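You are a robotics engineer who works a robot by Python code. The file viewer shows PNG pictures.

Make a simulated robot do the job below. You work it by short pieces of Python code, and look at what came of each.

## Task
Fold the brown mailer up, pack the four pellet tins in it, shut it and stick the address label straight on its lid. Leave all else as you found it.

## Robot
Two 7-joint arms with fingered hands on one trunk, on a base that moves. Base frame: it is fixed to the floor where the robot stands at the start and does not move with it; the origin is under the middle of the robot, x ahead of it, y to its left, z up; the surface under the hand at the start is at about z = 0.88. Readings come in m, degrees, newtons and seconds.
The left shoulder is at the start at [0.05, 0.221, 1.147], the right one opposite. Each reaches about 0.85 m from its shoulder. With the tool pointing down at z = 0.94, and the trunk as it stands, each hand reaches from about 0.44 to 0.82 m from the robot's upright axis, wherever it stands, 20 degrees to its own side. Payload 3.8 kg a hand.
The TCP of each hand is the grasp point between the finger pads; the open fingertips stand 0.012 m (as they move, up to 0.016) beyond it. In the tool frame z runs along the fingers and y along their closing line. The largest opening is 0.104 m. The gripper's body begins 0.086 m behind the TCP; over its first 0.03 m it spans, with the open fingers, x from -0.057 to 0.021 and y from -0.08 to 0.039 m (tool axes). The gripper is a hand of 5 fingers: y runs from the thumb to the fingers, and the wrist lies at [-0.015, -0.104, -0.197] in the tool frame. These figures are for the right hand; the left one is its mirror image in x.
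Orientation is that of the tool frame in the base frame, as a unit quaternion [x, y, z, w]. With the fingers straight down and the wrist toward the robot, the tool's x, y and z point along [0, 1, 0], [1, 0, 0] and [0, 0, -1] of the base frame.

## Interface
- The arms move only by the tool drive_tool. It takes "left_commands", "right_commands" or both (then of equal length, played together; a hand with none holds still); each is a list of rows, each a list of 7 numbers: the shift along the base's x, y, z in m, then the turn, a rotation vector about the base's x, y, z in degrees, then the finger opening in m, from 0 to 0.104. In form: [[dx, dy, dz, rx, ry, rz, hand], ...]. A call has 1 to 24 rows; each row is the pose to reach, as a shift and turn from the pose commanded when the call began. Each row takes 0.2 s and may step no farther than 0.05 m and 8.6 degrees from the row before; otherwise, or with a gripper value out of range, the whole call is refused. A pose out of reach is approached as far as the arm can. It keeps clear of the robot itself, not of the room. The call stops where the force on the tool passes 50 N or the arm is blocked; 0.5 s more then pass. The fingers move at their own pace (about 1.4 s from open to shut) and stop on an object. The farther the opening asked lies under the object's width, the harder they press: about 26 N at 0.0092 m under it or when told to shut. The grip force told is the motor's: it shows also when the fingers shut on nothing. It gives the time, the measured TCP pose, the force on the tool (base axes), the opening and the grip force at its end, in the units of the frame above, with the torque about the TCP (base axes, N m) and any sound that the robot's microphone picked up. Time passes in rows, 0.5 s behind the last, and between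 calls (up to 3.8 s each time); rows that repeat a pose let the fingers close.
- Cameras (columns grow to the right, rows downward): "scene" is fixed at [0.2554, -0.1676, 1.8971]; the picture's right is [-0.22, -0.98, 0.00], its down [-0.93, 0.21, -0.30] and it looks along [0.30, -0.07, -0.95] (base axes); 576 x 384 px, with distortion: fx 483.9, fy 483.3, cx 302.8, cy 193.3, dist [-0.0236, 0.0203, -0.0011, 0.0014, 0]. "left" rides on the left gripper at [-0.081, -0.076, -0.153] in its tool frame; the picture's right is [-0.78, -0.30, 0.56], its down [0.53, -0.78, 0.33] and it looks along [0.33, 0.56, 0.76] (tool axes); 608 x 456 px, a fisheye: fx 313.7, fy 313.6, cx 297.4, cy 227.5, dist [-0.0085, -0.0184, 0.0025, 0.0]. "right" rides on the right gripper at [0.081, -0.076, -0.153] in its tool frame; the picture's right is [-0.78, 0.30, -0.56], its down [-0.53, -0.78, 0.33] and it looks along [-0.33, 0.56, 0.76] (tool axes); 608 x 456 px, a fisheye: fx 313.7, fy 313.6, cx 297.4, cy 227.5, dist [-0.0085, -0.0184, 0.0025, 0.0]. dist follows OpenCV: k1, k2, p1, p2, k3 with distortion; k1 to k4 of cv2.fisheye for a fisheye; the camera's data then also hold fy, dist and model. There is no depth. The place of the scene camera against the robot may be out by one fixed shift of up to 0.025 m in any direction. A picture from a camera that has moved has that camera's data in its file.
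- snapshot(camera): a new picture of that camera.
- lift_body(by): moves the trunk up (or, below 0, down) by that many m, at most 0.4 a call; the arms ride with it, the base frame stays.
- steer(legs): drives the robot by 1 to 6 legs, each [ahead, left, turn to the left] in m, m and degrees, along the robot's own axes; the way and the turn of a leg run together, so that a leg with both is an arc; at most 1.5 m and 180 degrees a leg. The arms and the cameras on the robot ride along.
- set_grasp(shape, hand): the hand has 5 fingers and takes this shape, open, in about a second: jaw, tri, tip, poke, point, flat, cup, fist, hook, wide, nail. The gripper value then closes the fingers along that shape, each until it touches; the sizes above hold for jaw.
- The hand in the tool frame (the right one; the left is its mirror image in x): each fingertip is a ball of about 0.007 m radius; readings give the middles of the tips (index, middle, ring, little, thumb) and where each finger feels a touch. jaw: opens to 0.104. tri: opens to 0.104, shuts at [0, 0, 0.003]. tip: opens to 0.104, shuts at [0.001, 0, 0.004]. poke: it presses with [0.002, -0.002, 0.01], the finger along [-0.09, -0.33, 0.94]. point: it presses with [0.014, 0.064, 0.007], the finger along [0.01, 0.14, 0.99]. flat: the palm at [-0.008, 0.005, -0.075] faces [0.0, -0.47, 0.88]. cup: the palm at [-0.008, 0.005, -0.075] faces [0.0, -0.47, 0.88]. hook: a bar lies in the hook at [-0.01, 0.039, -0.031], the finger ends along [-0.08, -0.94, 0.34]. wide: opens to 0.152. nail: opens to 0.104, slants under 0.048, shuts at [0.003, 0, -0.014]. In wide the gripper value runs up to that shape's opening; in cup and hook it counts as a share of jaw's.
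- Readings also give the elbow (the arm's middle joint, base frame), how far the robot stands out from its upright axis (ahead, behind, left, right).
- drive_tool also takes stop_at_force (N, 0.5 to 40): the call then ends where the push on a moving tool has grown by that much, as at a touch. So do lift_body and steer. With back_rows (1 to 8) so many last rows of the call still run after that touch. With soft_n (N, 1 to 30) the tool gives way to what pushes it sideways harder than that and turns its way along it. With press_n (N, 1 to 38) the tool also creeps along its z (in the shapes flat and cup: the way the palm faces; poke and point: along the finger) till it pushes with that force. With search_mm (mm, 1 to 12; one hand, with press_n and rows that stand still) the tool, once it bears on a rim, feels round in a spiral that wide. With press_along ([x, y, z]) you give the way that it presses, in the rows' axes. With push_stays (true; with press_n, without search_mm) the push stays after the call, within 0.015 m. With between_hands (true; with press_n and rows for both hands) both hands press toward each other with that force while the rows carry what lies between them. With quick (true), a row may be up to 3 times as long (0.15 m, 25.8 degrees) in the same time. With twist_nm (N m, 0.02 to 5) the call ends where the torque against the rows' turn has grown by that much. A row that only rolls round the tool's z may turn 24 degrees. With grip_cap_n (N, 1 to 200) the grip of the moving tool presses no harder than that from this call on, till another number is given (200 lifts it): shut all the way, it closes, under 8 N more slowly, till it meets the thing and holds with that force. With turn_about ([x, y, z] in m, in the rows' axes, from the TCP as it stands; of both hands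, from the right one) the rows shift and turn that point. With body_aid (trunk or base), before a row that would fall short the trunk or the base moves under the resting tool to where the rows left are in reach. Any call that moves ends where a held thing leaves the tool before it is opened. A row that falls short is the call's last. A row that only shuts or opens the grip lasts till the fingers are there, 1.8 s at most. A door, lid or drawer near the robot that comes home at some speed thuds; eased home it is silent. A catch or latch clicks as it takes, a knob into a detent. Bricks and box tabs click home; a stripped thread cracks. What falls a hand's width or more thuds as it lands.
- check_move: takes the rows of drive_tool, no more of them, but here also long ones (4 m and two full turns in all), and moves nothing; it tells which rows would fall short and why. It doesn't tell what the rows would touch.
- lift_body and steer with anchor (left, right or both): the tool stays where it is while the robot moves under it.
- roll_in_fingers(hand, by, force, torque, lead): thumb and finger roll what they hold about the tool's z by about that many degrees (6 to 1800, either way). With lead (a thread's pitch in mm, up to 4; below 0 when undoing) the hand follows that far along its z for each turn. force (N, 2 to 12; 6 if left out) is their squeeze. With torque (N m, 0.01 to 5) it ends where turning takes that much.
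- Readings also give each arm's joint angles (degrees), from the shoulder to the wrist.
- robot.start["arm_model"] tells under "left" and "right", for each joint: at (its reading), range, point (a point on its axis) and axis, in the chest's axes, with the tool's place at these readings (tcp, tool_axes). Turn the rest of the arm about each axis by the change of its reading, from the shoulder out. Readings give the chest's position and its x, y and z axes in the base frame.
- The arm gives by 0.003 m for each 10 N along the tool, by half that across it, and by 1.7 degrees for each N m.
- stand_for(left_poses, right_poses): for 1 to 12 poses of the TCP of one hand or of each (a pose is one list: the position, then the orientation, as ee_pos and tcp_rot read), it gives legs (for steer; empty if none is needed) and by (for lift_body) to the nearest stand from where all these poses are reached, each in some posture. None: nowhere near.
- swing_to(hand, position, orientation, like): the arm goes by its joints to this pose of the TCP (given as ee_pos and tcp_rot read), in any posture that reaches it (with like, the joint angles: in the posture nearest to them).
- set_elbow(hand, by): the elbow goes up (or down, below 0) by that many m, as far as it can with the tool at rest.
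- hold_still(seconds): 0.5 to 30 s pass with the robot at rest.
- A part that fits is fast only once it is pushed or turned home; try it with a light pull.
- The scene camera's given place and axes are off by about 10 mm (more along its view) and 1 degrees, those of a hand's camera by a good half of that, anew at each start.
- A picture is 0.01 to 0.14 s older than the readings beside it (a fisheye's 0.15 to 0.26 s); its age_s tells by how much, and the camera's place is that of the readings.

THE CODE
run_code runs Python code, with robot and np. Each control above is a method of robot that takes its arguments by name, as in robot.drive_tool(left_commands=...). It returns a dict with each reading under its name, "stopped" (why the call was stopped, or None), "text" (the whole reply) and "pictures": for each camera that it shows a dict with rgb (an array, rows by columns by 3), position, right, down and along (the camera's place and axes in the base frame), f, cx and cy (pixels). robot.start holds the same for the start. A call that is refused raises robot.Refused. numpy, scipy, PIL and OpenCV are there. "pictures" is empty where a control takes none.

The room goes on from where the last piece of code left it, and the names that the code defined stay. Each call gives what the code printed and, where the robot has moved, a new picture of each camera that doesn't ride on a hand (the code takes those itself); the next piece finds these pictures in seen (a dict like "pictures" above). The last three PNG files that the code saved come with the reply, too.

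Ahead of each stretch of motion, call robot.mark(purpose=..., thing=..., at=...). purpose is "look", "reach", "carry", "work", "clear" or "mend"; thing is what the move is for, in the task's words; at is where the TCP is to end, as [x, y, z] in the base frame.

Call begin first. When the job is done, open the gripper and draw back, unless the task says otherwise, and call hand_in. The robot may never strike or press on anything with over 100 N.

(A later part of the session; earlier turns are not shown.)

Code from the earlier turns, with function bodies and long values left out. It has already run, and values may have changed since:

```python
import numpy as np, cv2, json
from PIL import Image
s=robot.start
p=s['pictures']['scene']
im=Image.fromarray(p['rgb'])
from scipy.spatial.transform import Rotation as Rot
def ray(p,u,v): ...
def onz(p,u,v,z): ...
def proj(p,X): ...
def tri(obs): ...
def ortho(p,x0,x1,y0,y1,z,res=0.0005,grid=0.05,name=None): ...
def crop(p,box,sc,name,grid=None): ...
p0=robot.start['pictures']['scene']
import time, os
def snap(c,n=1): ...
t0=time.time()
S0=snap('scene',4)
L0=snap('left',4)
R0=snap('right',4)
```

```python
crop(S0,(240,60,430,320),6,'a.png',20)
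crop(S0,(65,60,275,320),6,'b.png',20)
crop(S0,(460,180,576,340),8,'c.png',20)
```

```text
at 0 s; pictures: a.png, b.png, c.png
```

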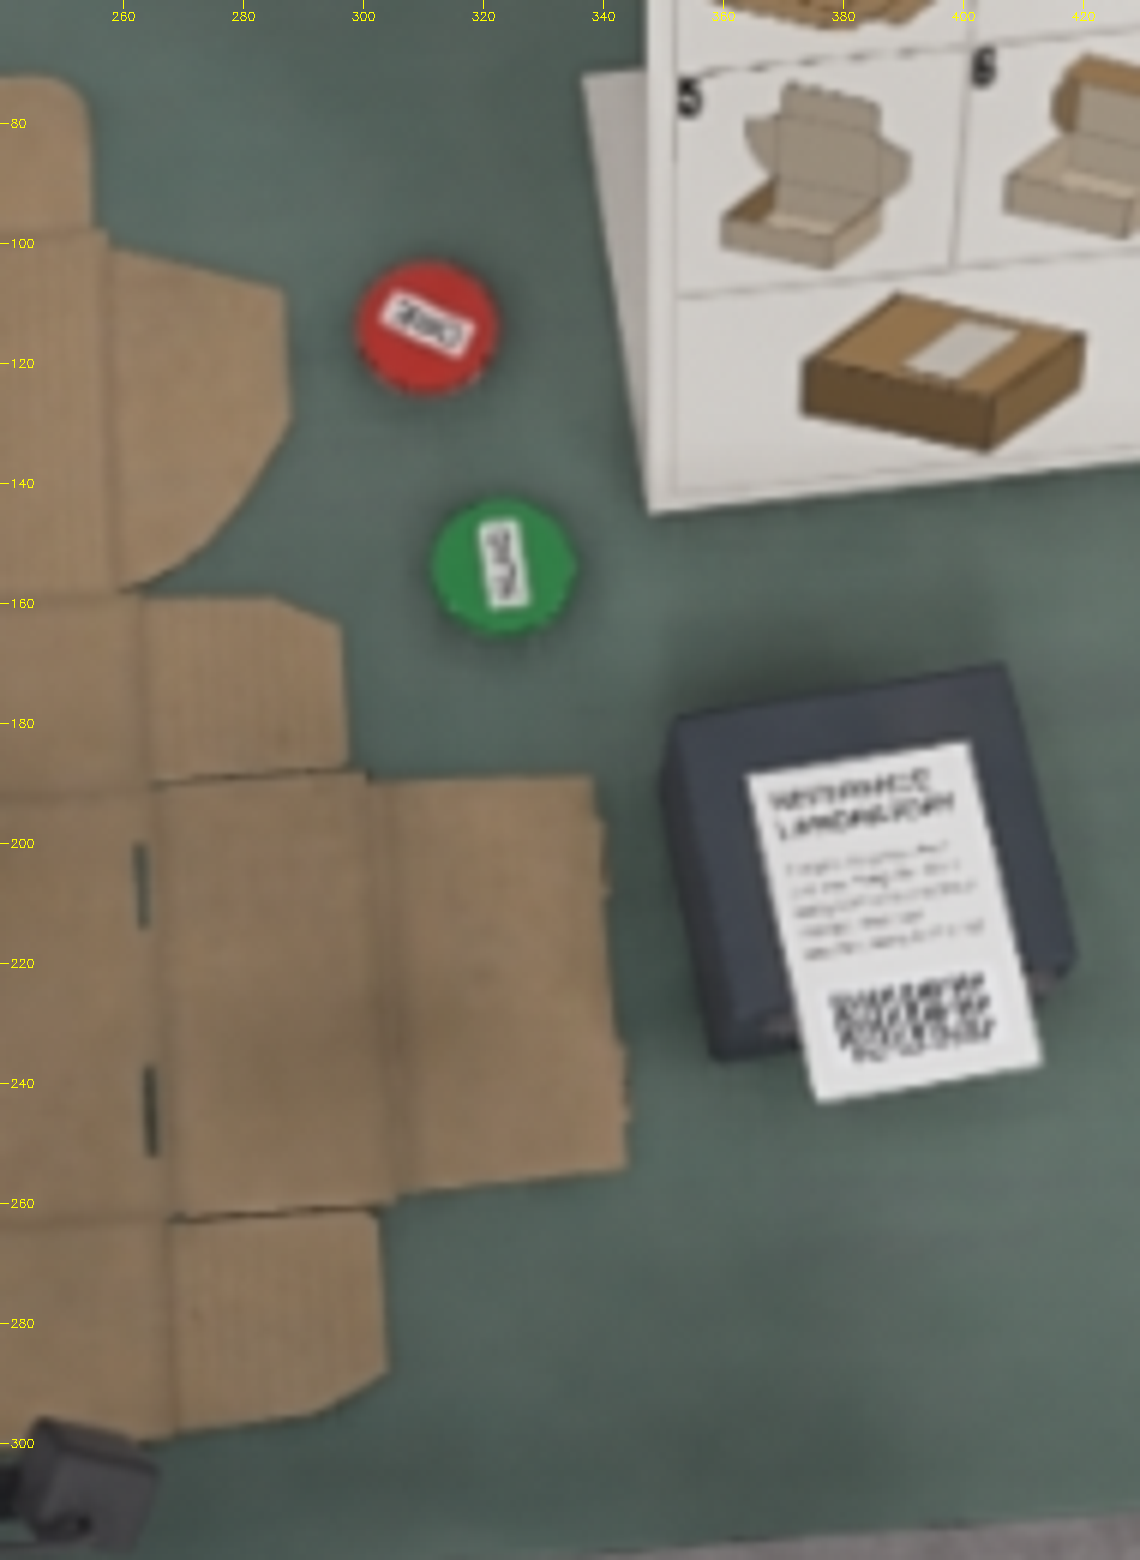

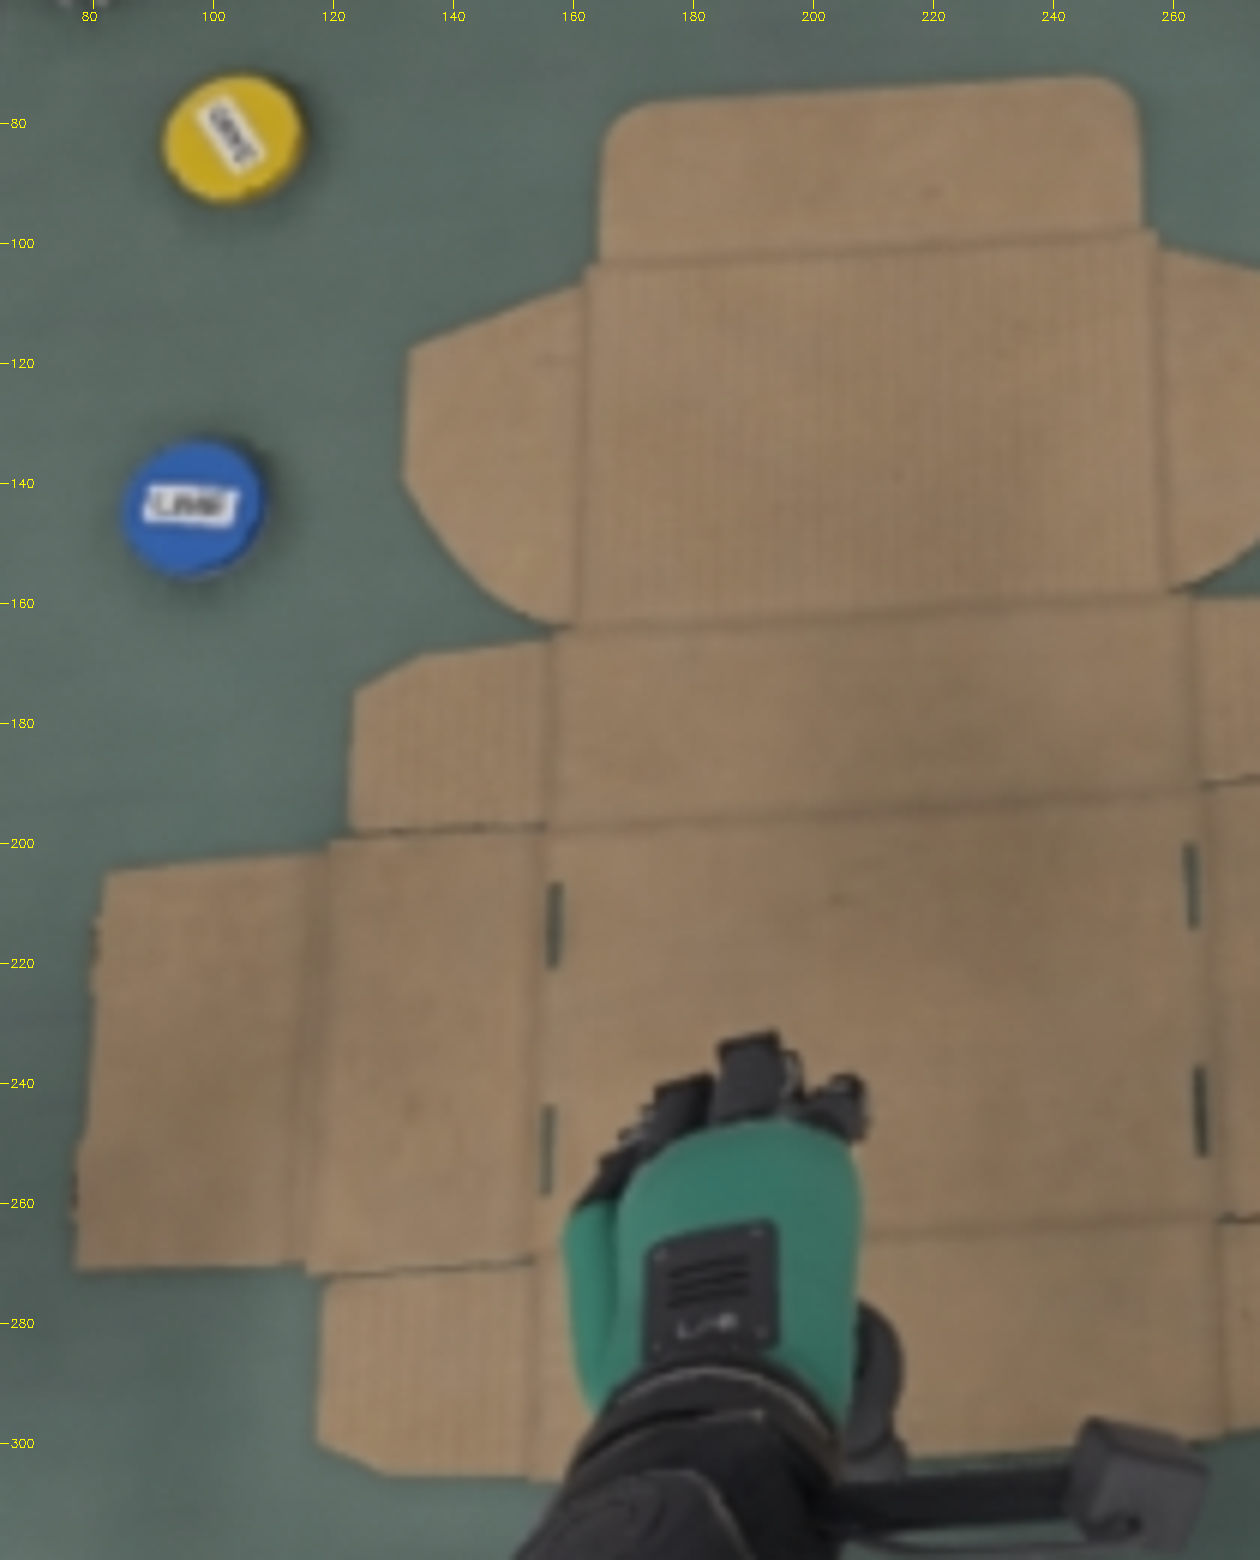

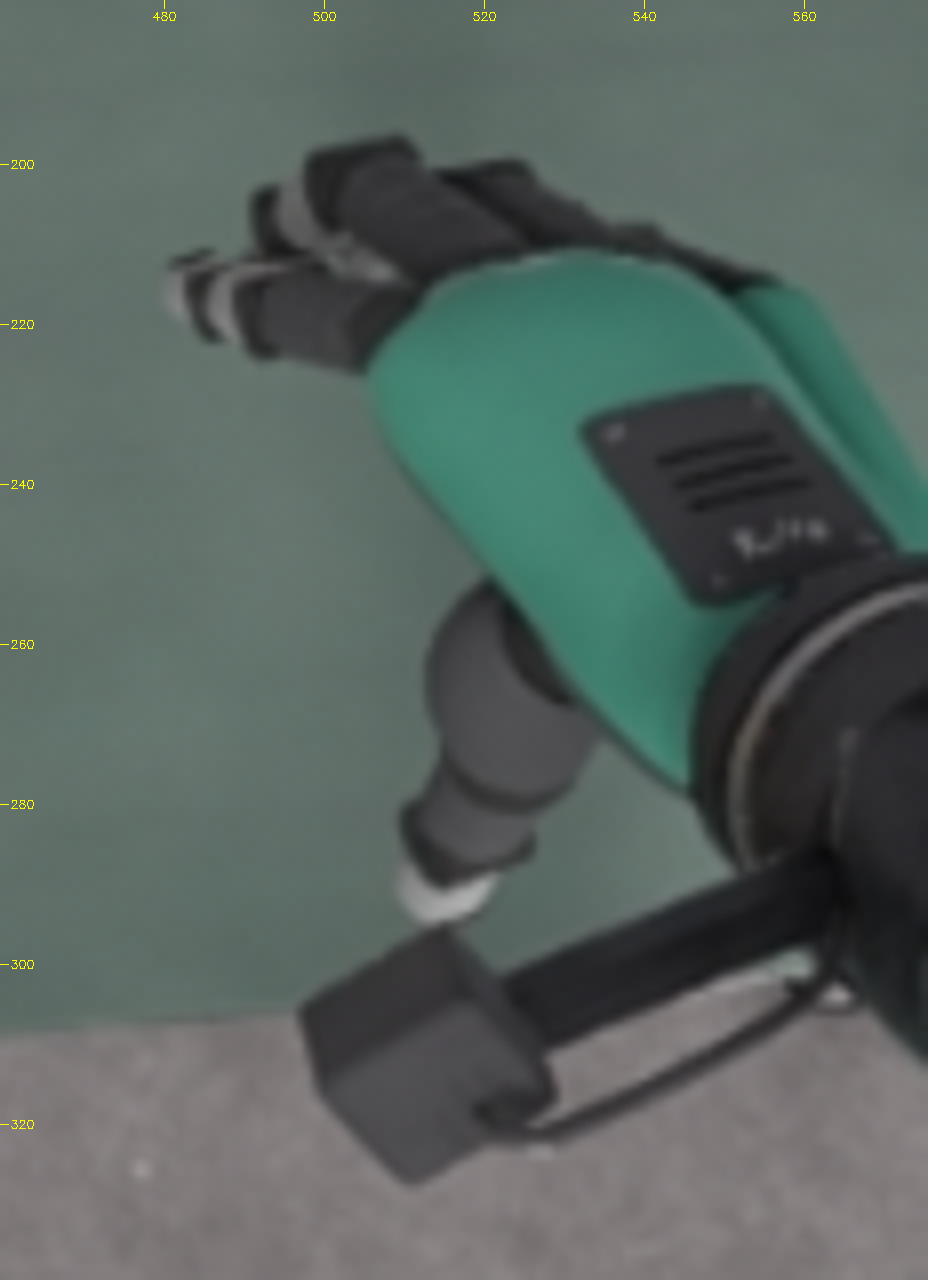

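```python
from scipy.optimize import least_squares
def cp(box0,sc): return lambda c,r:(c/sc+box0[0]-0.5,r/sc+box0[1]-0.5)
la=cp((200,0),4); lb=cp((200,170),4); rc=cp((0,0),5); sa=cp((240,60),6); sb=cp((65,60),6); sc_=cp((460,180),8)
F={ # name:(plane?, scene,left,right)
'dustR1':(1,sa(284,290),la(740,206),rc(955,294)),
'dustR2':(1,sa(291,418),la(791,266),rc(875,342)),
'earBR1':(1,sa(342,624),la(914,368),rc(745,449)),
'earBR2':(1,sa(349,765),la(979,459),rc(641,520)),
'inRfar':(1,sa(592,775),la(1205,379),rc(785,686)),
'inRnear':(1,sa(627,1168),la(1450,716),rc(477,967)),
'cutBR':(1,sa(151,786),la(805,562),rc(513,416)),
'slotBR':(1,sa(142,886),la(836,652),rc(423,458)),
'slotFR':(1,sa(151,1112),la(936,865),rc(244,589)),
'cutFR':(1,sa(168,1219),lb(1001,295),rc(164,665)),
'earFR1':(1,sa(389,1372),lb(1311,371),rc(152,926)),
'dustL1':(1,sb(410,349),la(125,596),None),
'slotFL':(1,sb(547,1151),lb(304,464),None),
'slotBL':(1,sb(554,926),None,rc(153,186)),
'cutBL':(1,sb(547,825),None,rc(224,144)),
'lidBL':(1,sb(574,626),la(250,706),rc(367,77)),
'lidBR':(1,sa(118,592),la(708,433),rc(653,318)),
'lidFR':(1,sa(106,230),la(594,245),rc(899,190)),
'card':(0,sa(649,516),la(1114,192),rc(1029,594)),
'labFL':(0,sa(747,775),la(1344,222),rc(889,696)),
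'labNL':(0,sa(817,1103),la(1615,478),rc(644,976)),
'labFR':(0,sa(968,742),la(1477,147),rc(1096,851)),
'labNR':(0,sa(1043,1064),None,rc(885,1152)),
'red':(0,sa(427,323),la(859,159),rc(1019,373)),
'green':(0,sa(504,564),la(1022,258),rc(894,511)),
}
st=robot.start
def pose(r,h): return np.array(r[h+'_ee_pos']),Rot.from_quat(r[h+'_tcp_rot']).as_matrix()
def tips(r,h):
    P,R=pose(r,h); return P+np.array(r[h+'_fingertips'])@R.T
crop(R0,(220,170,420,420),5,'c.png',20)
def adj(p,x,Rt=np.eye(3)):
    q=dict(p); dR=Rot.from_rotvec(Rt@x[3:6]).as_matrix()
    q['position']=np.array(p['position'])+Rt@x[:3]
    for k in('right','down','along'): q[k]=dR@np.array(p[k])
    return q
print(proj(L0,tips(st,'left')),proj(R0,tips(st,'right')),proj(S0,tips(st,'right')),proj(S0,tips(st,'left')))
print('left idx',lb(334,155),'mid',lb(266,208),'ring',lb(186,246),'thumb',lb(535,815))
print('scene thumb',sc_(445,885),'idx',sc_(195,290))
names=list(F)
RL=pose(st,'left')[1]; RR=pose(st,'right')[1]
def res(x):
    cams=[adj(S0,x[0:6]),adj(L0,x[6:12],RL),adj(R0,x[12:18],RR)]
    z=x[18]; out=[]
    for i,n in enumerate(names):
        X=x[19+3*i:22+3*i]
        if F[n][0]: out.append([(X[2]-z)/0.0005])
        for c,uv in zip(cams,F[n][1:]):
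            if uv is not None: out.append((proj(c,X)[0]-uv)/0.4)
    out+= [x[0:3]/0.018,x[3:6]/0.012,x[6:9]/0.004,x[9:12]/0.007,x[12:15]/0.004,x[15:18]/0.007,[(z-0.882)/0.005]]
    return np.concatenate(out)
x0=np.zeros(19+3*len(names)); x0[18]=0.88
for i,n in enumerate(names): x0[19+3*i:22+3*i]=onz(S0,*F[n][1],0.88)
sol=least_squares(res,x0); x=sol.x
print(sol.cost,x[:19])
for i,n in enumerate(names): print(n,x[19+3*i:22+3*i])
cams=[adj(S0,x[0:6]),adj(L0,x[6:12],RL),adj(R0,x[12:18],RR)]
print(proj(cams[1],tips(st,'left')),proj(cams[2],tips(st,'right')),proj(cams[0],tips(st,'right')))
```

```text
[[281.5308 209.6925]
 [263.8405 222.5489]
 [243.0692 232.3774]
 [210.8762 237.5149]
 [330.0061 378.8735]] [[315.8118 210.4214]
 [333.2888 222.4603]
 [354.1991 233.4069]
 [386.0266 238.4978]
 [268.1767 378.5292]] [[471.8684 199.836 ]
 [481.6037 196.9031]
 [493.0871 193.6814]
 [507.3962 189.4017]
 [501.3007 270.8893]] [[194.3953 230.4399]
 [184.8354 232.2602]
 [174.6341 233.4027]
 [163.2347 234.0283]
 [200.9744 297.1375]]
left idx (283.0, 208.25) mid (266.0, 221.5) ring (246.0, 231.0) thumb (333.25, 373.25)
scene thumb (515.125, 290.125) idx (483.875, 215.75)
21.15281649527794 [ 0.0216  0.0107  0.0027  0.007  -0.007   0.0098  0.0018 -0.0038 -0.0028
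 -0.0066 -0.0008 -0.0023 -0.0023  0.0027  0.0034 -0.0045 -0.0003  0.0087
  0.8828]
dustR1 [ 0.8156 -0.2249  0.8827]
dustR2 [ 0.7614 -0.2176  0.8826]
earBR1 [ 0.6732 -0.2183  0.8828]
earBR2 [ 0.6196 -0.2099  0.8829]
inRfar [ 0.5947 -0.2964  0.883 ]
inRnear [ 0.4495 -0.2745  0.8827]
cutBR [ 0.6263 -0.137   0.8827]
slotBR [ 0.5883 -0.1261  0.8828]
slotFR [ 0.5055 -0.1138  0.8827]
cutFR [ 0.4662 -0.1127  0.8829]
earFR1 [ 0.398  -0.177   0.8828]
dustL1 [0.8686 0.1326 0.8828]
slotFL [0.5406 0.1174 0.8828]
slotBL [0.623  0.1047 0.8827]
cutBL [0.6624 0.1022 0.8826]
lidBL [0.7383 0.0833 0.8829]
lidBR [ 0.7054 -0.1403  0.8826]
lidFR [ 0.8565 -0.1622  0.8827]
card [ 0.6914 -0.3423  0.8844]
labFL [ 0.5603 -0.339   0.9562]
labNL [ 0.4454 -0.3329  0.9559]
labFR [ 0.5568 -0.416   0.9549]
labNR [ 0.4427 -0.4102  0.953 ]
red [ 0.7849 -0.2763  0.8918]
green [ 0.6806 -0.2826  0.8921]
[[285.6427 207.0364]
 [268.0758 219.717 ]
 [247.4827 229.3725]
 [215.7686 234.1534]
 [333.3435 372.6535]] [[313.3376 209.0419]
 [331.3255 221.2339]
 [352.7889 232.2607]
 [385.3791 237.2021]
 [265.6865 382.0254]] [[488.1994 215.6447]
 [498.0336 212.7168]
 [509.7114 209.5858]
 [524.488  205.6584]
 [518.1727 288.1775]]
at 0 s; pictures: c.png
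```

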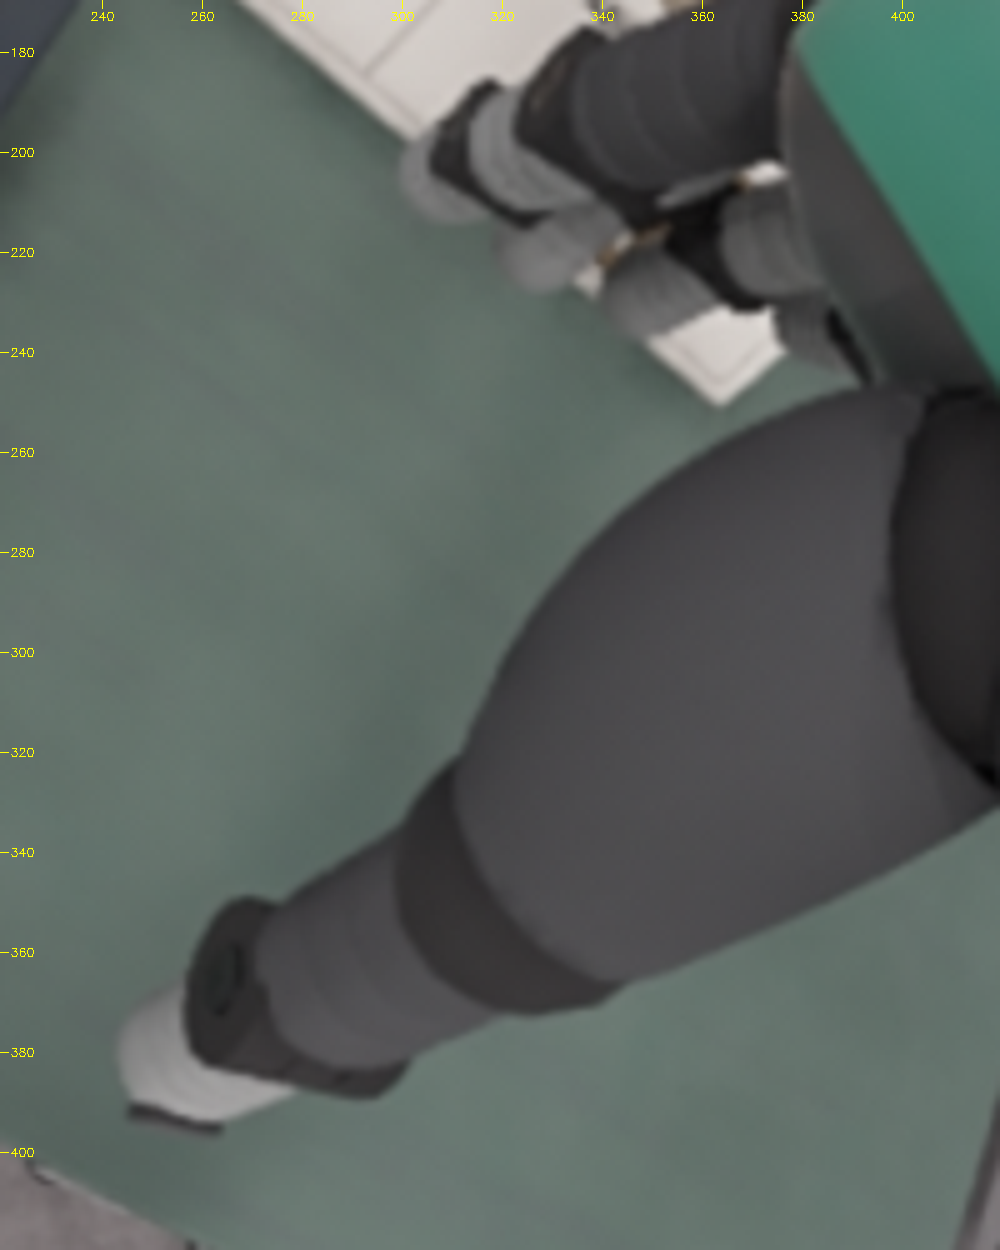

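```python
CAL={'scene':x[0:6].copy(),'left':x[6:12].copy(),'right':x[12:18].copy()}
ZT=0.8828
LAST={'r':robot.start}
def cal(p,c,r=None):
    r=r or LAST['r']
    q=adj(p,CAL[c],np.eye(3) if c=='scene' else pose(r,c)[1]); q['raw']=p; q['cam']=c
    q['Rt']=np.eye(3) if c=='scene' else pose(r,c)[1]
    return q
def shot(c,n=1): return cal(snap(c,n),c)
S0c,L0c,R0c=cal(S0,'scene'),cal(L0,'left'),cal(R0,'right')
class Frame:
    def __init__(s,x,y,yaw,z=0): s.o=np.array([x,y,z]); s.yaw=yaw; s.R=Rot.from_euler('z',yaw,degrees=True).as_matrix()
    def w(s,*p): 
        p=np.array(p[0] if len(p)==1 else p,float); return s.o+p@s.R.T
    def b(s,p): return (np.array(p)-s.o)@s.R
B=Frame(0.5644,-0.0045,-8.55,ZT)
def orthoB(p,u0,u1,v0,v1,z=0,res=0.0005,grid=0.05,name=None,Fr=None):
    Fr=Fr or B
    xs=np.arange(u1,u0,-res); ys=np.arange(v1,v0,-res)
    Y,X=np.meshgrid(ys,xs)
    uv=proj(p,Fr.w(np.stack([X.ravel(),Y.ravel(),np.full(X.size,z)],1))).astype(np.float32)
    im=cv2.remap(np.ascontiguousarray(p['rgb']),uv[:,0].reshape(X.shape),uv[:,1].reshape(X.shape),cv2.INTER_CUBIC)
    if grid:
        for x in np.arange(np.ceil(u0/grid)*grid,u1,grid):
            r=int(round((u1-x)/res)); cv2.putText(im,'%.2f'%x,(2,r+4),0,0.4,(255,255,0),1)
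            for y in np.arange(np.ceil(v0/grid)*grid,v1,grid):
                c=int(round((v1-y)/res)); cv2.drawMarker(im,(c,r),(0,255,255),cv2.MARKER_CROSS,7,1)
        for y in np.arange(np.ceil(v0/grid)*grid,v1,grid):
            c=int(round((v1-y)/res)); cv2.putText(im,'%.2f'%y,(c-15,12),0,0.4,(255,255,0),1)
    if name: Image.fromarray(im).save(name)
    return im
for i,n in enumerate(names): print(n,B.b(x[19+3*i:22+3*i]))
orthoB(L0c,-0.22,0.40,-0.32,0.15,res=0.0004,grid=0.02,name='a.png')
orthoB(S0c,-0.25,0.45,-0.5,0.42,res=0.0006,grid=0.05,name='b.png')
```

```text
dustR1 [ 0.2812 -0.1806 -0.0001]
dustR2 [ 0.2265 -0.1815 -0.0002]
earBR1 [ 0.1394 -0.1953  0.    ]
earBR2 [ 0.0851 -0.1949  0.0001]
inRfar [ 0.0733 -0.2842  0.0002]
inRnear [-0.0735 -0.2841 -0.0001]
cutBR [ 0.0809 -0.1218 -0.0001]
slotBR [ 0.0417 -0.1167  0.    ]
slotFR [-0.042  -0.1168 -0.0001]
cutFR [-0.0811 -0.1216  0.0001]
earFR1 [-0.139  -0.1953 -0.    ]
dustL1 [ 0.2804  0.1808 -0.    ]
slotFL [-0.0416  0.117  -0.    ]
slotBL [ 0.0418  0.1167 -0.0001]
cutBL [ 0.081   0.1201 -0.0002]
lidBL [0.1589 0.1127 0.0001]
lidBR [ 0.1596 -0.1133 -0.0002]
lidFR [ 0.3123 -0.1125 -0.0001]
card [ 0.1758 -0.3151  0.0016]
labFL [ 0.0457 -0.3314  0.0734]
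labNL [-0.0688 -0.3424  0.0731]
labFR [ 0.0537 -0.408   0.0721]
labNR [-0.0601 -0.4193  0.0702]
red [ 0.2585 -0.236   0.009 ]
green [ 0.1563 -0.2577  0.0093]
at 0 s; pictures: a.png, b.png
```

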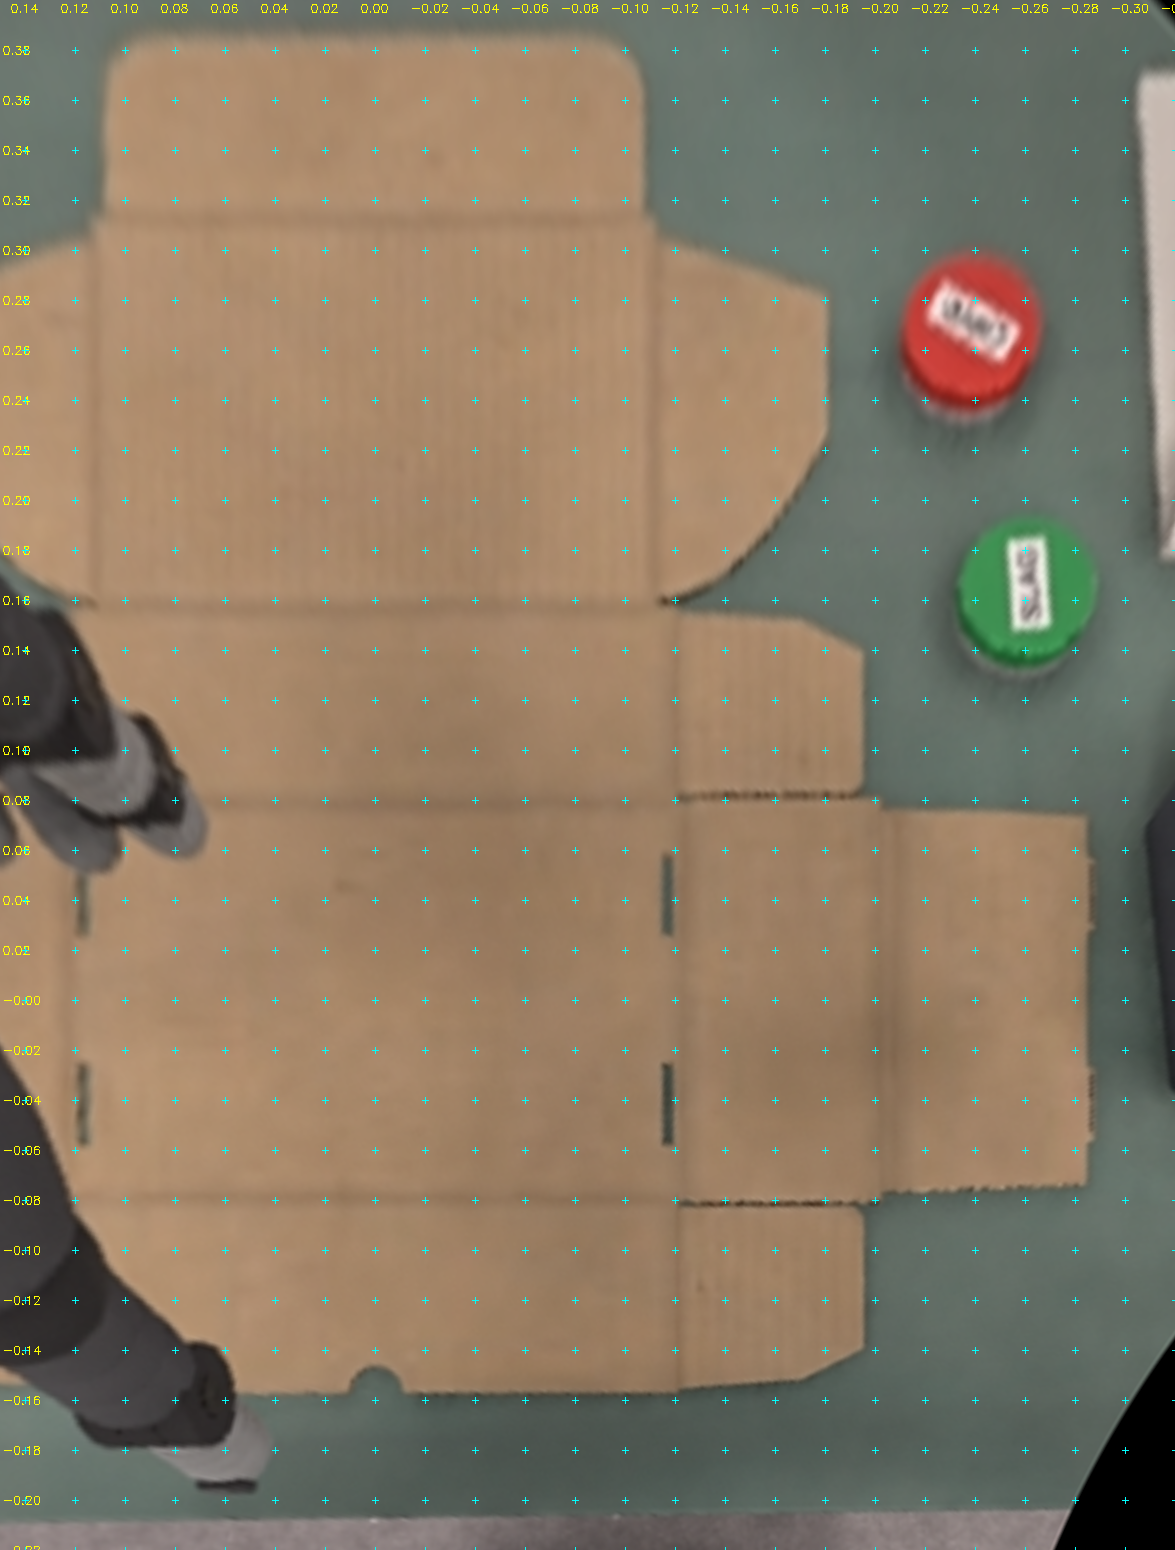

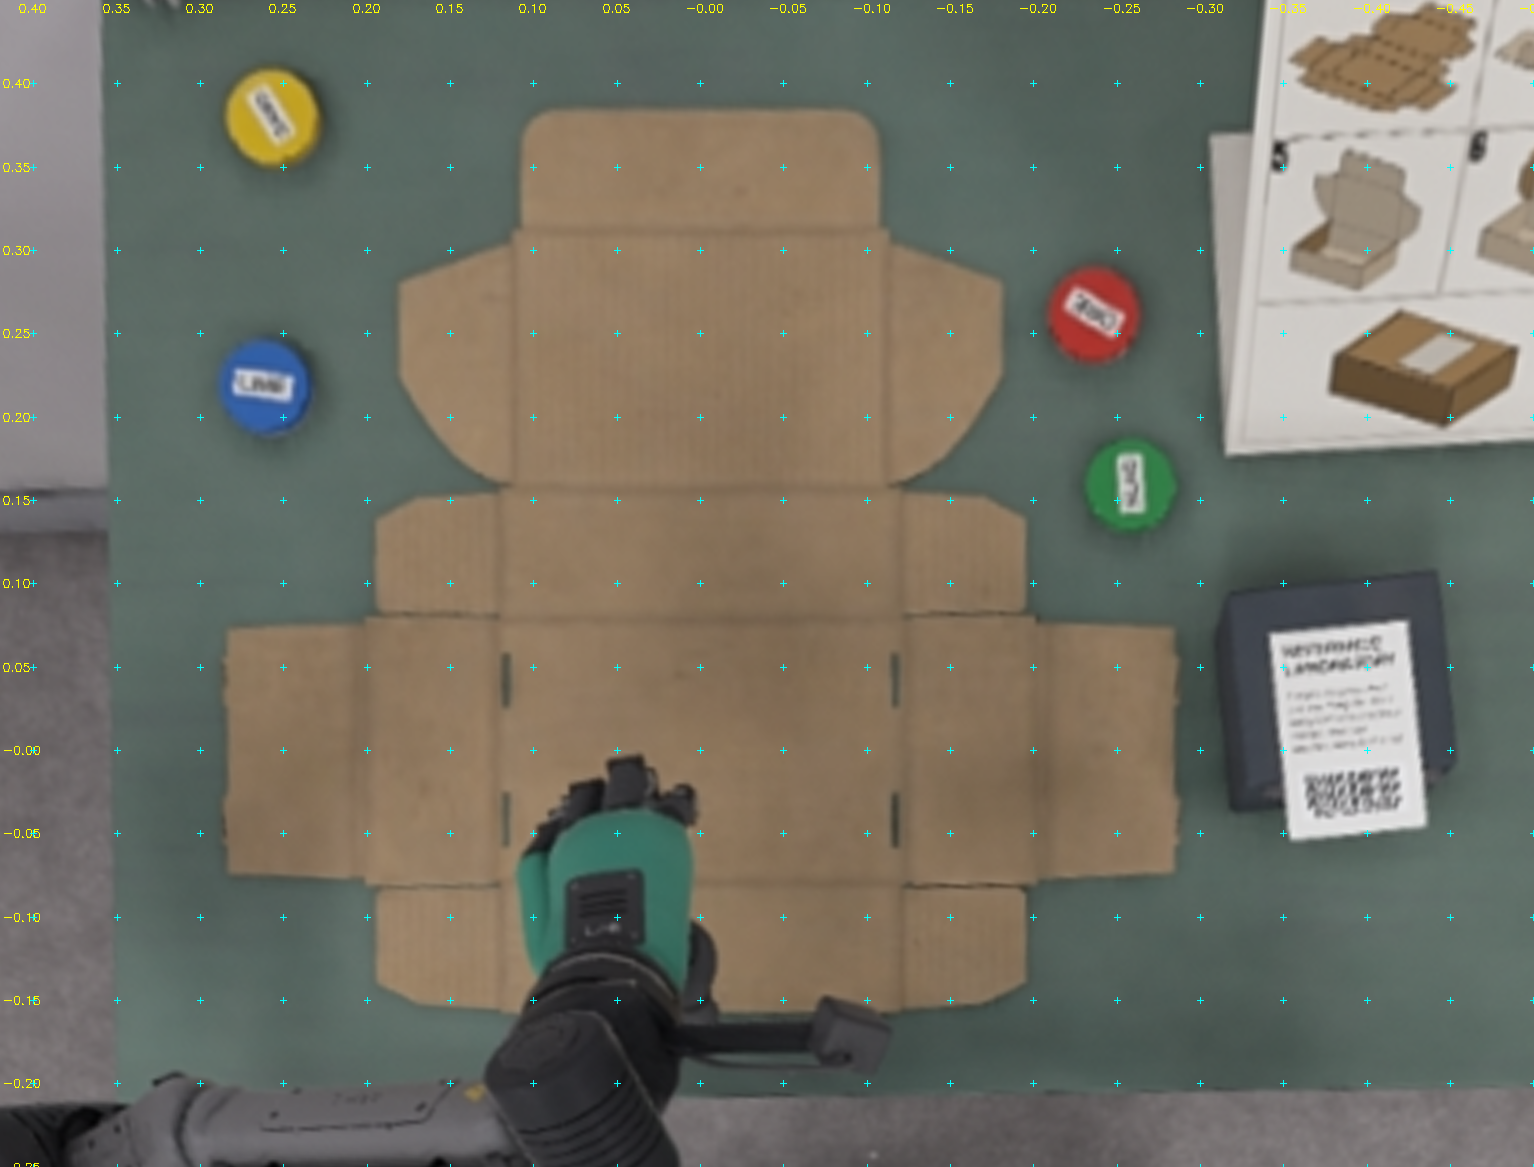

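```python
from scipy.spatial.transform import Slerp
AM=robot.start['arm_model']
def fk(h,q,r=None,full=False):
    r=r or LAST['r']; m=AM[h]
    Rr=np.eye(3); t=np.zeros(3); pts=[]
    for i in range(7):
        p=np.array(m['point'][i]); a=np.array(m['axis'][i]); a=a/np.linalg.norm(a)
        pts.append(Rr@p+t)
        Ri=Rot.from_rotvec(a*np.radians(q[i]-m['at'][i])).as_matrix()
        t=t+Rr@(p-Ri@p); Rr=Rr@Ri
    C=np.array(r['chest axes']).T; c=np.array(r['chest position'])
    P=c+C@(Rr@np.array(m['tcp'])+t); Rm=C@Rr@np.array(m['tool_axes']).T
    if full: return P,Rm,[c+C@p for p in pts]
    return P,Rm
def ik(h,P,Rm,q0,r=None,w=0.0003):
    rg=np.array(AM[h]['range']); q0=np.clip(np.array(q0,float),rg[:,0]+0.6,rg[:,1]-0.6)
    def f(q):
        p,R=fk(h,q,r); return np.r_[(p-P)*10,Rot.from_matrix(R@Rm.T).as_rotvec()*2,(q-q0)*w]
    s=least_squares(f,q0,bounds=(rg[:,0]+0.5,rg[:,1]-0.5))
    e=f(s.x); return s.x,np.linalg.norm(e[:3])/10,np.degrees(np.linalg.norm(e[3:6])/2)
print(fk('left',st['left_joint angles']),fk('right',st['right_joint angles']))
RDOWN=np.array([[0,1,0],[1,0,0],[0,0,-1.]])
def ori(head,tilt=0,roll=0,Fr=None):
    # head: heading of the tool's y in the box frame; tilt>0: fingers point forward (along the heading); roll about the heading
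    Fr=Fr or B
    return Fr.R@Rot.from_euler('z',head,degrees=True).as_matrix()@Rot.from_euler('x',roll,degrees=True).as_matrix()@Rot.from_euler('y',-tilt,degrees=True).as_matrix()@RDOWN
CMD={h:[*pose(st,h),0.104] for h in('left','right')}
def sync(h):
    CMD[h][0],CMD[h][1]=pose(LAST['r'],h)
def rows_for(paths,step=0.035,astep=7.5,n=None,ease=True):
    # paths: {hand:[(P,R,g),...]} ; polyline sampled evenly, both hands played together
    out={}; ns=[]; info={}
    for h,w in paths.items():
        W=[tuple(CMD[h])]
        for a in w:
            W.append(tuple(W[-1][i] if a[i] is None else a[i] for i in range(3)))
        d=[max(np.linalg.norm(W[i+1][0]-W[i][0])/step,np.degrees(Rot.from_matrix(W[i+1][1]@W[i][1].T).magnitude())/astep,1e-3) for i in range(len(W)-1)]
        info[h]=(W,np.r_[0,np.cumsum(d)]); ns.append(int(np.ceil(sum(d)-1e-6)))
    N=max(max(ns),n or 1)
    for h,(W,s) in info.items():
        sl=Slerp(s,Rot.from_matrix(np.array([w[1] for w in W])))
        L=[]
        for k in range(1,N+1):
            t=min(s[-1]*k/N,s[-1])
            P=np.array([np.interp(t,s,[w[0][j] for w in W]) for j in range(3)])
            L.append((P,sl(t).as_matrix(),float(np.interp(t,s,[w[2] for w in W]))))
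        out[h]=L
    return out
def torows(h,L):
    P0,R0,_=CMD[h]
    return [[*map(float,P-P0),*map(float,np.degrees(Rot.from_matrix(R@R0.T).as_rotvec())),float(g)] for P,R,g in L]
def brief(r,hs=('left','right')):
    print('t',r.get('t'),'stopped:',r['stopped'])
    for h in hs:
        P,R=pose(r,h)
        print(' ',h,'box',B.b(P),'err',(P-CMD[h][0])*1000,'ang %.1f'%np.degrees(Rot.from_matrix(R@CMD[h][1].T).magnitude()),'F',np.array(r[h+'_wrist_force'])@B.R,'w',r[h+'_gripper_width'],'gf',r[h+'_gripper_force'],'q',r[h+'_joint angles'])
    known=('t','_ee_pos','_tcp_rot','_wrist_force','_torque','_gripper_width','_gripper_force','_shape','_fingertips','_joint angles','_elbow')
    for ln in r['text'].split('\n'):
        k=ln.split(':')[0]
        if k=='t' or any(k.endswith(z) for z in known[1:]) or k in('trunk travel left (down, up)','robot x, y, heading','stands out','chest position','chest axes'): continue
        print('  |',ln)
LOG=[]
def play(Ls,quiet=False,**kw):
    N=len(next(iter(Ls.values()))); nch=int(np.ceil(N/24)); sz=int(np.ceil(N/nch))
    for i in range(0,N,sz):
        a={h+'_commands':torows(h,L[i:i+sz]) for h,L in Ls.items()}
        r=robot.drive_tool(**a,**kw); LAST['r']=r; LOG.append(r)
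        for h,L in Ls.items():
            e=L[i:i+sz][-1]; CMD[h]=[e[0].copy(),e[1].copy(),e[2]]
        if not quiet or r['stopped']: brief(r)
        if r['stopped'] or 'press_n' in kw or 'soft_n' in kw:
            for h in Ls: sync(h)
        if r['stopped']: break
    return r
def go(left=None,right=None,step=0.035,astep=7.5,n=None,**kw):
    return play(rows_for({h:w for h,w in(('left',left),('right',right)) if w},step,astep,n),**kw)
def chk(left=None,right=None,step=0.05,astep=10):
    Ls=rows_for({h:w for h,w in(('left',left),('right',right)) if w},step,astep)
    N=len(next(iter(Ls.values()))); idx=np.unique(np.linspace(0,N-1,min(N,24)).round().astype(int))
    r=robot.check_move(**{h+'_commands':torows(h,[L[i] for i in idx]) for h,L in Ls.items()})
    print(r['text']); return r
def ctl(name,**kw):
    r=getattr(robot,name)(**kw); LAST['r']=r; LOG.append(r); brief(r); return r
def mark(p,t,at): robot.mark(purpose=p,thing=t,at=[float(a) for a in at])
chk(left=[(B.w(0.01,0.05,0.012),ori(-70),0.06)])
chk(right=[(B.w(-0.15,-0.04,0.02),ori(20,35),0.04)])
for h,P,R in [('left',B.w(0.01,0.05,0.012),ori(-70)),('left',B.w(0.01,0.05,0.012),ori(-90)),('right',B.w(-0.15,-0.04,0.02),ori(20,35)),('right',B.w(-0.15,-0.04,0.02),ori(0,35)),('right',B.w(-0.15,-0.04,0.02),ori(0,0))]:
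    q,e,a=ik(h,P,R,st[h+'_joint angles']); print(h,q.round(0),e,a,fk(h,q,full=True)[2][3])
```

```text
(array([ 0.4299, -0.0178,  1.0692]), array([[-0.0007,  1.    , -0.0001],
       [ 1.    ,  0.0008,  0.0009],
       [ 0.001 , -0.0001, -1.    ]])) (array([ 0.3537, -0.4792,  1.1754]), array([[ 0.0005,  1.    , -0.0013],
       [ 1.    , -0.0006, -0.0012],
       [-0.0011, -0.0013, -1.    ]]))
every row is in reach
left fingertips at the last pose, as now bent (base frame): [[0.587, -0.015, 0.892], [0.604, -0.012, 0.891], [0.621, -0.01, 0.895], [0.635, -0.004, 0.914], [0.57, 0.101, 0.893]]
right hand would fall short: row 4, 5, 6, 7, 8, 9, 10, 11 (row 4: joint 4 at its end (1 is at the shoulder); short by 0.014 m and 1.0 degrees; another posture of the arm reaches the last pose; with body_aid the robot looks for a place from which the rows are in reach)
right fingertips at the last pose, as now bent (base frame): [[0.457, -0.005, 0.934], [0.462, -0.022, 0.934], [0.463, -0.039, 0.937], [0.454, -0.056, 0.951], [0.364, -0.03, 0.868]]
left [ 67.  22. -47.  73.  78. -79. -43.] 3.343769849407019e-05 0.014612674513831431 [0.2987 0.3109 1.0182]
left [ 71.  14. -44.  59.  81. -90. -67.] 5.108912383323702e-05 0.018165716980385823 [0.3154 0.2746 1.0323]
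right [  4.  26. -47. 141. -33. -65.  45.] 4.392995747019951e-05 0.024580292256678835 [ 0.053  -0.3286  0.8732]
right [ 23.  21. -65. 133. -47. -95.  63.] 3.806224070685498e-05 0.019822499859214575 [ 0.1336 -0.3002  0.8763]
right [  52.   23.  -61.  128.   17. -114.   74.] 6.882756464189065e-05 0.035545109894760445 [ 0.2543 -0.3135  0.9569]
at 0 s; pictures: scene
```

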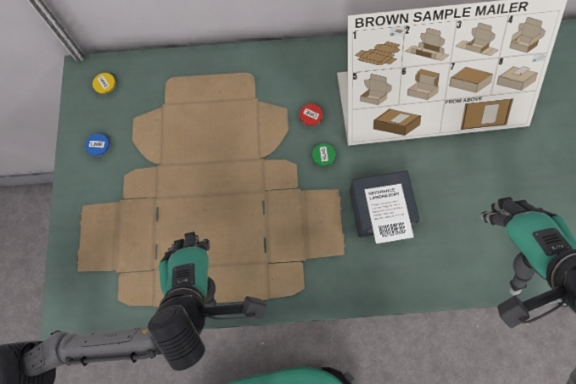

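```python
mark('reach','brown mailer',CMD['right'][0])
r=ctl('lift_body',by=0.11,anchor='both')
print(r['chest position'],r['chest axes'],r['trunk travel left (down, up)'],r['left_elbow'],r['right_elbow'])
r=ctl('set_grasp',shape='nail',hand='right')
print(r['right_fingertips'])
sync('left');sync('right')
Rn=shot('right',2)
crop(Rn,(200,130,480,440),4,'a.png',20)
```

```text
t 2.3 stopped: None
  left box [-0.1293 -0.0344  0.1866] err [ 1.4 -0.8 -0.9] ang 0.0 F [-0.1286  0.1829 -0.3   ] w 0.1039 gf 0.1 q [75.6, 24.1, -74.1, 116.4, 42.2, -100.9, 80.2]
  right box [-0.1368 -0.5001  0.2913] err [ 0.8  1.4 -1.8] ang 0.1 F [ 0.1539 -1.696  -0.2   ] w 0.1037 gf 0.1 q [7.0, 53.9, 44.9, 117.6, 65.4, -108.8, 0.3]
[-0.018, -0.0003, 1.2626] [[0.9991, 0.0, -0.0416], [0.0, 1.0, 0.0001], [0.0416, -0.0001, 0.9991]] [-0.335, 0.121] [0.2943, 0.3139, 1.1875] [0.0542, -0.4686, 1.1096]
t 3.2 stopped: None
  left box [-0.1309 -0.034   0.186 ] err [-0.1 -0.2 -1.5] ang 0.0 F [ 0.4007 -0.6476  0.4   ] w 0.1039 gf 0.1 q [75.7, 24.1, -74.0, 116.4, 42.3, -100.9, 80.2]
  right box [-0.1365 -0.5014  0.2937] err [0.9 0.1 0.6] ang 0.1 F [1.0878 0.1635 1.    ] w 0.0983 gf 0.0 q [7.0, 54.0, 44.9, 117.6, 65.4, -108.8, 0.4]
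[[0.0006, 0.0585, 0.0015], [-0.0088, -0.0047, -0.0434], [-0.0253, -0.0075, -0.0503], [-0.037, -0.0087, -0.0559], [-0.0006, -0.0583, 0.0013]]
at 3 s; pictures: scene, a.png
```

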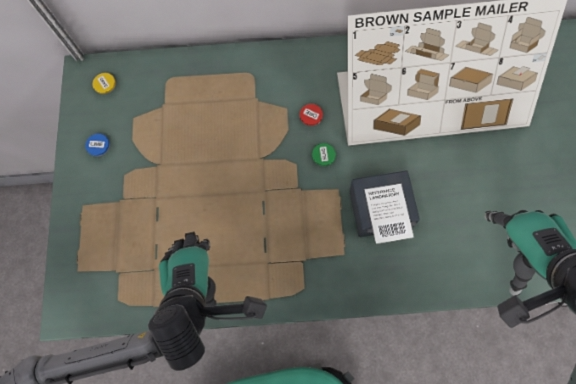

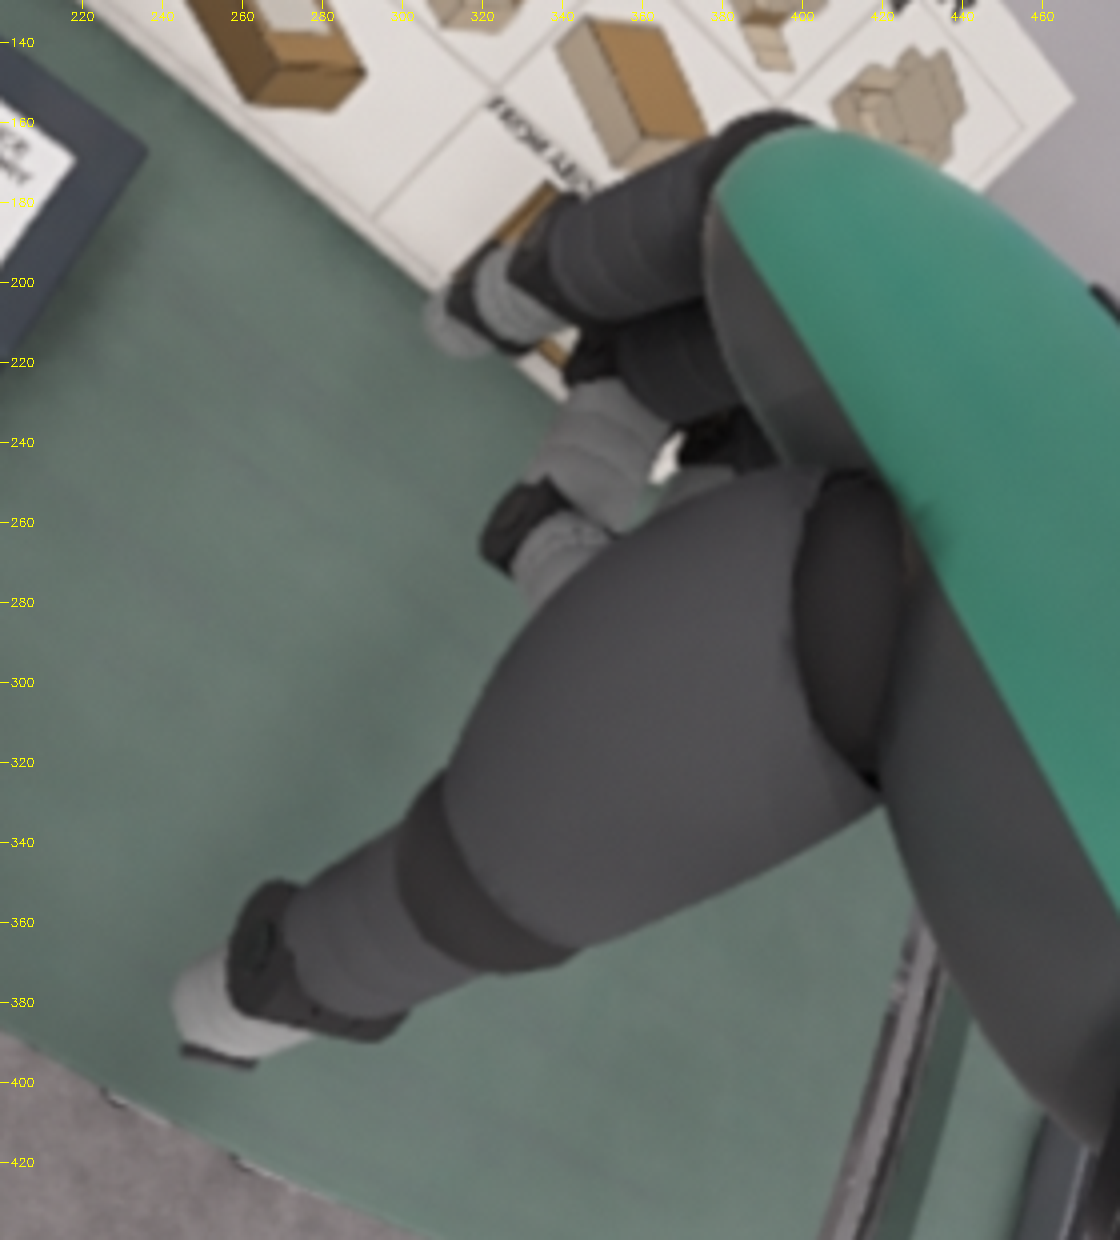

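```python
wl=[(B.w(0.015,0.06,0.030),ori(-70),0.06)]
wr=[(B.w(-0.15,-0.25,0.16),ori(15,8),0.07),(B.w(-0.150,-0.055,0.035),ori(10,15),0.04)]
c=chk(wl,wr)
if 'every row is in reach' in c['text']:
    mark('reach','brown mailer',wr[-1][0])
    r=go(wl,wr)
    print(r['right_fingertips'],r['left_fingertips'],r['right_elbow'],r['left_elbow'])
    R1=shot('right',2);L1=shot('left',2)
    crop(R1,(0,0,608,456),2,'a.png',50);crop(L1,(0,0,608,456),2,'b.png',50)
```

```text
right hand would fall short: row 5, 6, 7, 8, 9, 10, 11 (row 5: joint 4 at its end (1 is at the shoulder); short by 0.024 m and 1.0 degrees; another posture of the arm reaches the last pose; with body_aid the robot looks for a place from which the rows are in reach)
left fingertips at the last pose, as now bent (base frame): [[0.594, -0.005, 0.911], [0.611, -0.003, 0.91], [0.628, -0.001, 0.914], [0.642, 0.005, 0.933], [0.577, 0.111, 0.912]]
right fingertips at the last pose, as now bent (base frame): [[0.464, -0.035, 0.931], [0.392, -0.045, 0.958], [0.387, -0.061, 0.964], [0.385, -0.073, 0.969], [0.351, -0.037, 0.9]]
at 3 s; pictures: scene
```

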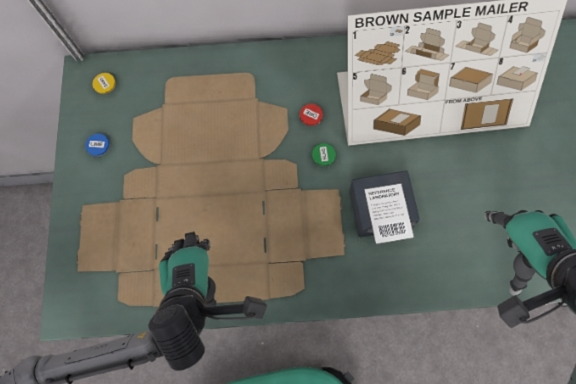

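```python
def simik(h,w,step=0.04,astep=10,show=True):
    L=rows_for({h:w},step,astep)[h]; q=LAST['r'][h+'_joint angles']
    for P,R,g in L:
        q,e,a=ik(h,P,R,q); pts=fk(h,q,full=True)[2]
        if show: print(B.b(P).round(3),q.round(0),'%.4f %.1f'%(e,a),'elb',pts[3].round(3),'ws %.3f'%np.linalg.norm(pts[5]-pts[1]))
    return q
simik('right',wr)
for wr2 in ([(B.w(-0.13,-0.40,0.15),ori(15,5),0.07),(B.w(-0.13,-0.22,0.08),ori(15,8),0.05),(B.w(-0.150,-0.055,0.035),ori(10,15),0.04)],
            [(B.w(-0.06,-0.3,0.17),ori(20,0),0.07),(B.w(-0.150,-0.055,0.035),ori(10,15),0.04)]):
    chk(wl,wr2)
```

```text
[-0.138 -0.466  0.275] [   5.   50.   43.  124.   64. -107.    4.] 0.0000 0.0 elb [ 0.051 -0.458  1.091] ws 0.345
[-0.14  -0.431  0.256] [   3.   47.   40.  130.   61. -105.    7.] 0.0000 0.0 elb [ 0.046 -0.447  1.075] ws 0.317
[-0.142 -0.396  0.238] [   1.   44.   36.  135.   58. -102.   10.] 0.0000 0.0 elb [ 0.039 -0.436  1.062] ws 0.292
[-0.144 -0.361  0.219] [ -2.  42.  31. 140.  53. -99.  13.] 0.0000 0.0 elb [ 0.033 -0.426  1.052] ws 0.271
[-0.146 -0.326  0.2  ] [ -3.  40.  24. 143.  48. -95.  16.] 0.0000 0.0 elb [ 0.027 -0.418  1.044] ws 0.254
[-0.148 -0.291  0.182] [ -1.  37.  16. 143.  41. -94.  18.] 0.0057 1.6 elb [ 0.036 -0.405  1.033] ws 0.253
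[-0.15  -0.256  0.163] [  1.  33.   7. 143.  33. -94.  18.] 0.0095 2.4 elb [ 0.044 -0.382  1.017] ws 0.253
[-0.15  -0.222  0.142] [  0.  29.  -3. 143.  22. -91.  20.] 0.0097 2.2 elb [ 0.042 -0.36   1.003] ws 0.253
[-0.15  -0.189  0.121] [ -2.  26. -12. 143.  10. -87.  24.] 0.0047 0.8 elb [ 0.031 -0.344  0.995] ws 0.253
[-0.15  -0.155  0.099] [ -3.  24. -20. 142.  -1. -83.  28.] 0.0000 0.0 elb [ 0.024 -0.329  0.988] ws 0.262
[-0.15  -0.122  0.078] [ -2.  20. -28. 137. -10. -80.  31.] 0.0000 0.0 elb [ 0.025 -0.308  0.981] ws 0.284
[-0.15  -0.088  0.056] [ -2.  16. -34. 132. -18. -77.  35.] 0.0000 0.0 elb [ 0.026 -0.287  0.975] ws 0.310
[-0.15  -0.055  0.035] [ -1.  12. -39. 125. -25. -74.  39.] 0.0000 0.0 elb [ 0.028 -0.265  0.971] ws 0.339
every row is in reach
left fingertips at the last pose, as now bent (base frame): [[0.594, -0.005, 0.911], [0.611, -0.003, 0.91], [0.628, -0.001, 0.914], [0.642, 0.005, 0.933], [0.577, 0.111, 0.912]]
right fingertips at the last pose, as now bent (base frame): [[0.464, -0.035, 0.931], [0.392, -0.045, 0.958], [0.387, -0.061, 0.964], [0.385, -0.073, 0.969], [0.351, -0.037, 0.9]]
every row is in reach
left fingertips at the last pose, as now bent (base frame): [[0.594, -0.005, 0.911], [0.611, -0.003, 0.91], [0.628, -0.001, 0.914], [0.642, 0.005, 0.933], [0.577, 0.111, 0.912]]
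right fingertips at the last pose, as now bent (base frame): [[0.464, -0.035, 0.931], [0.392, -0.045, 0.958], [0.387, -0.061, 0.964], [0.385, -0.073, 0.969], [0.351, -0.037, 0.9]]
at 3 s; pictures: scene
```

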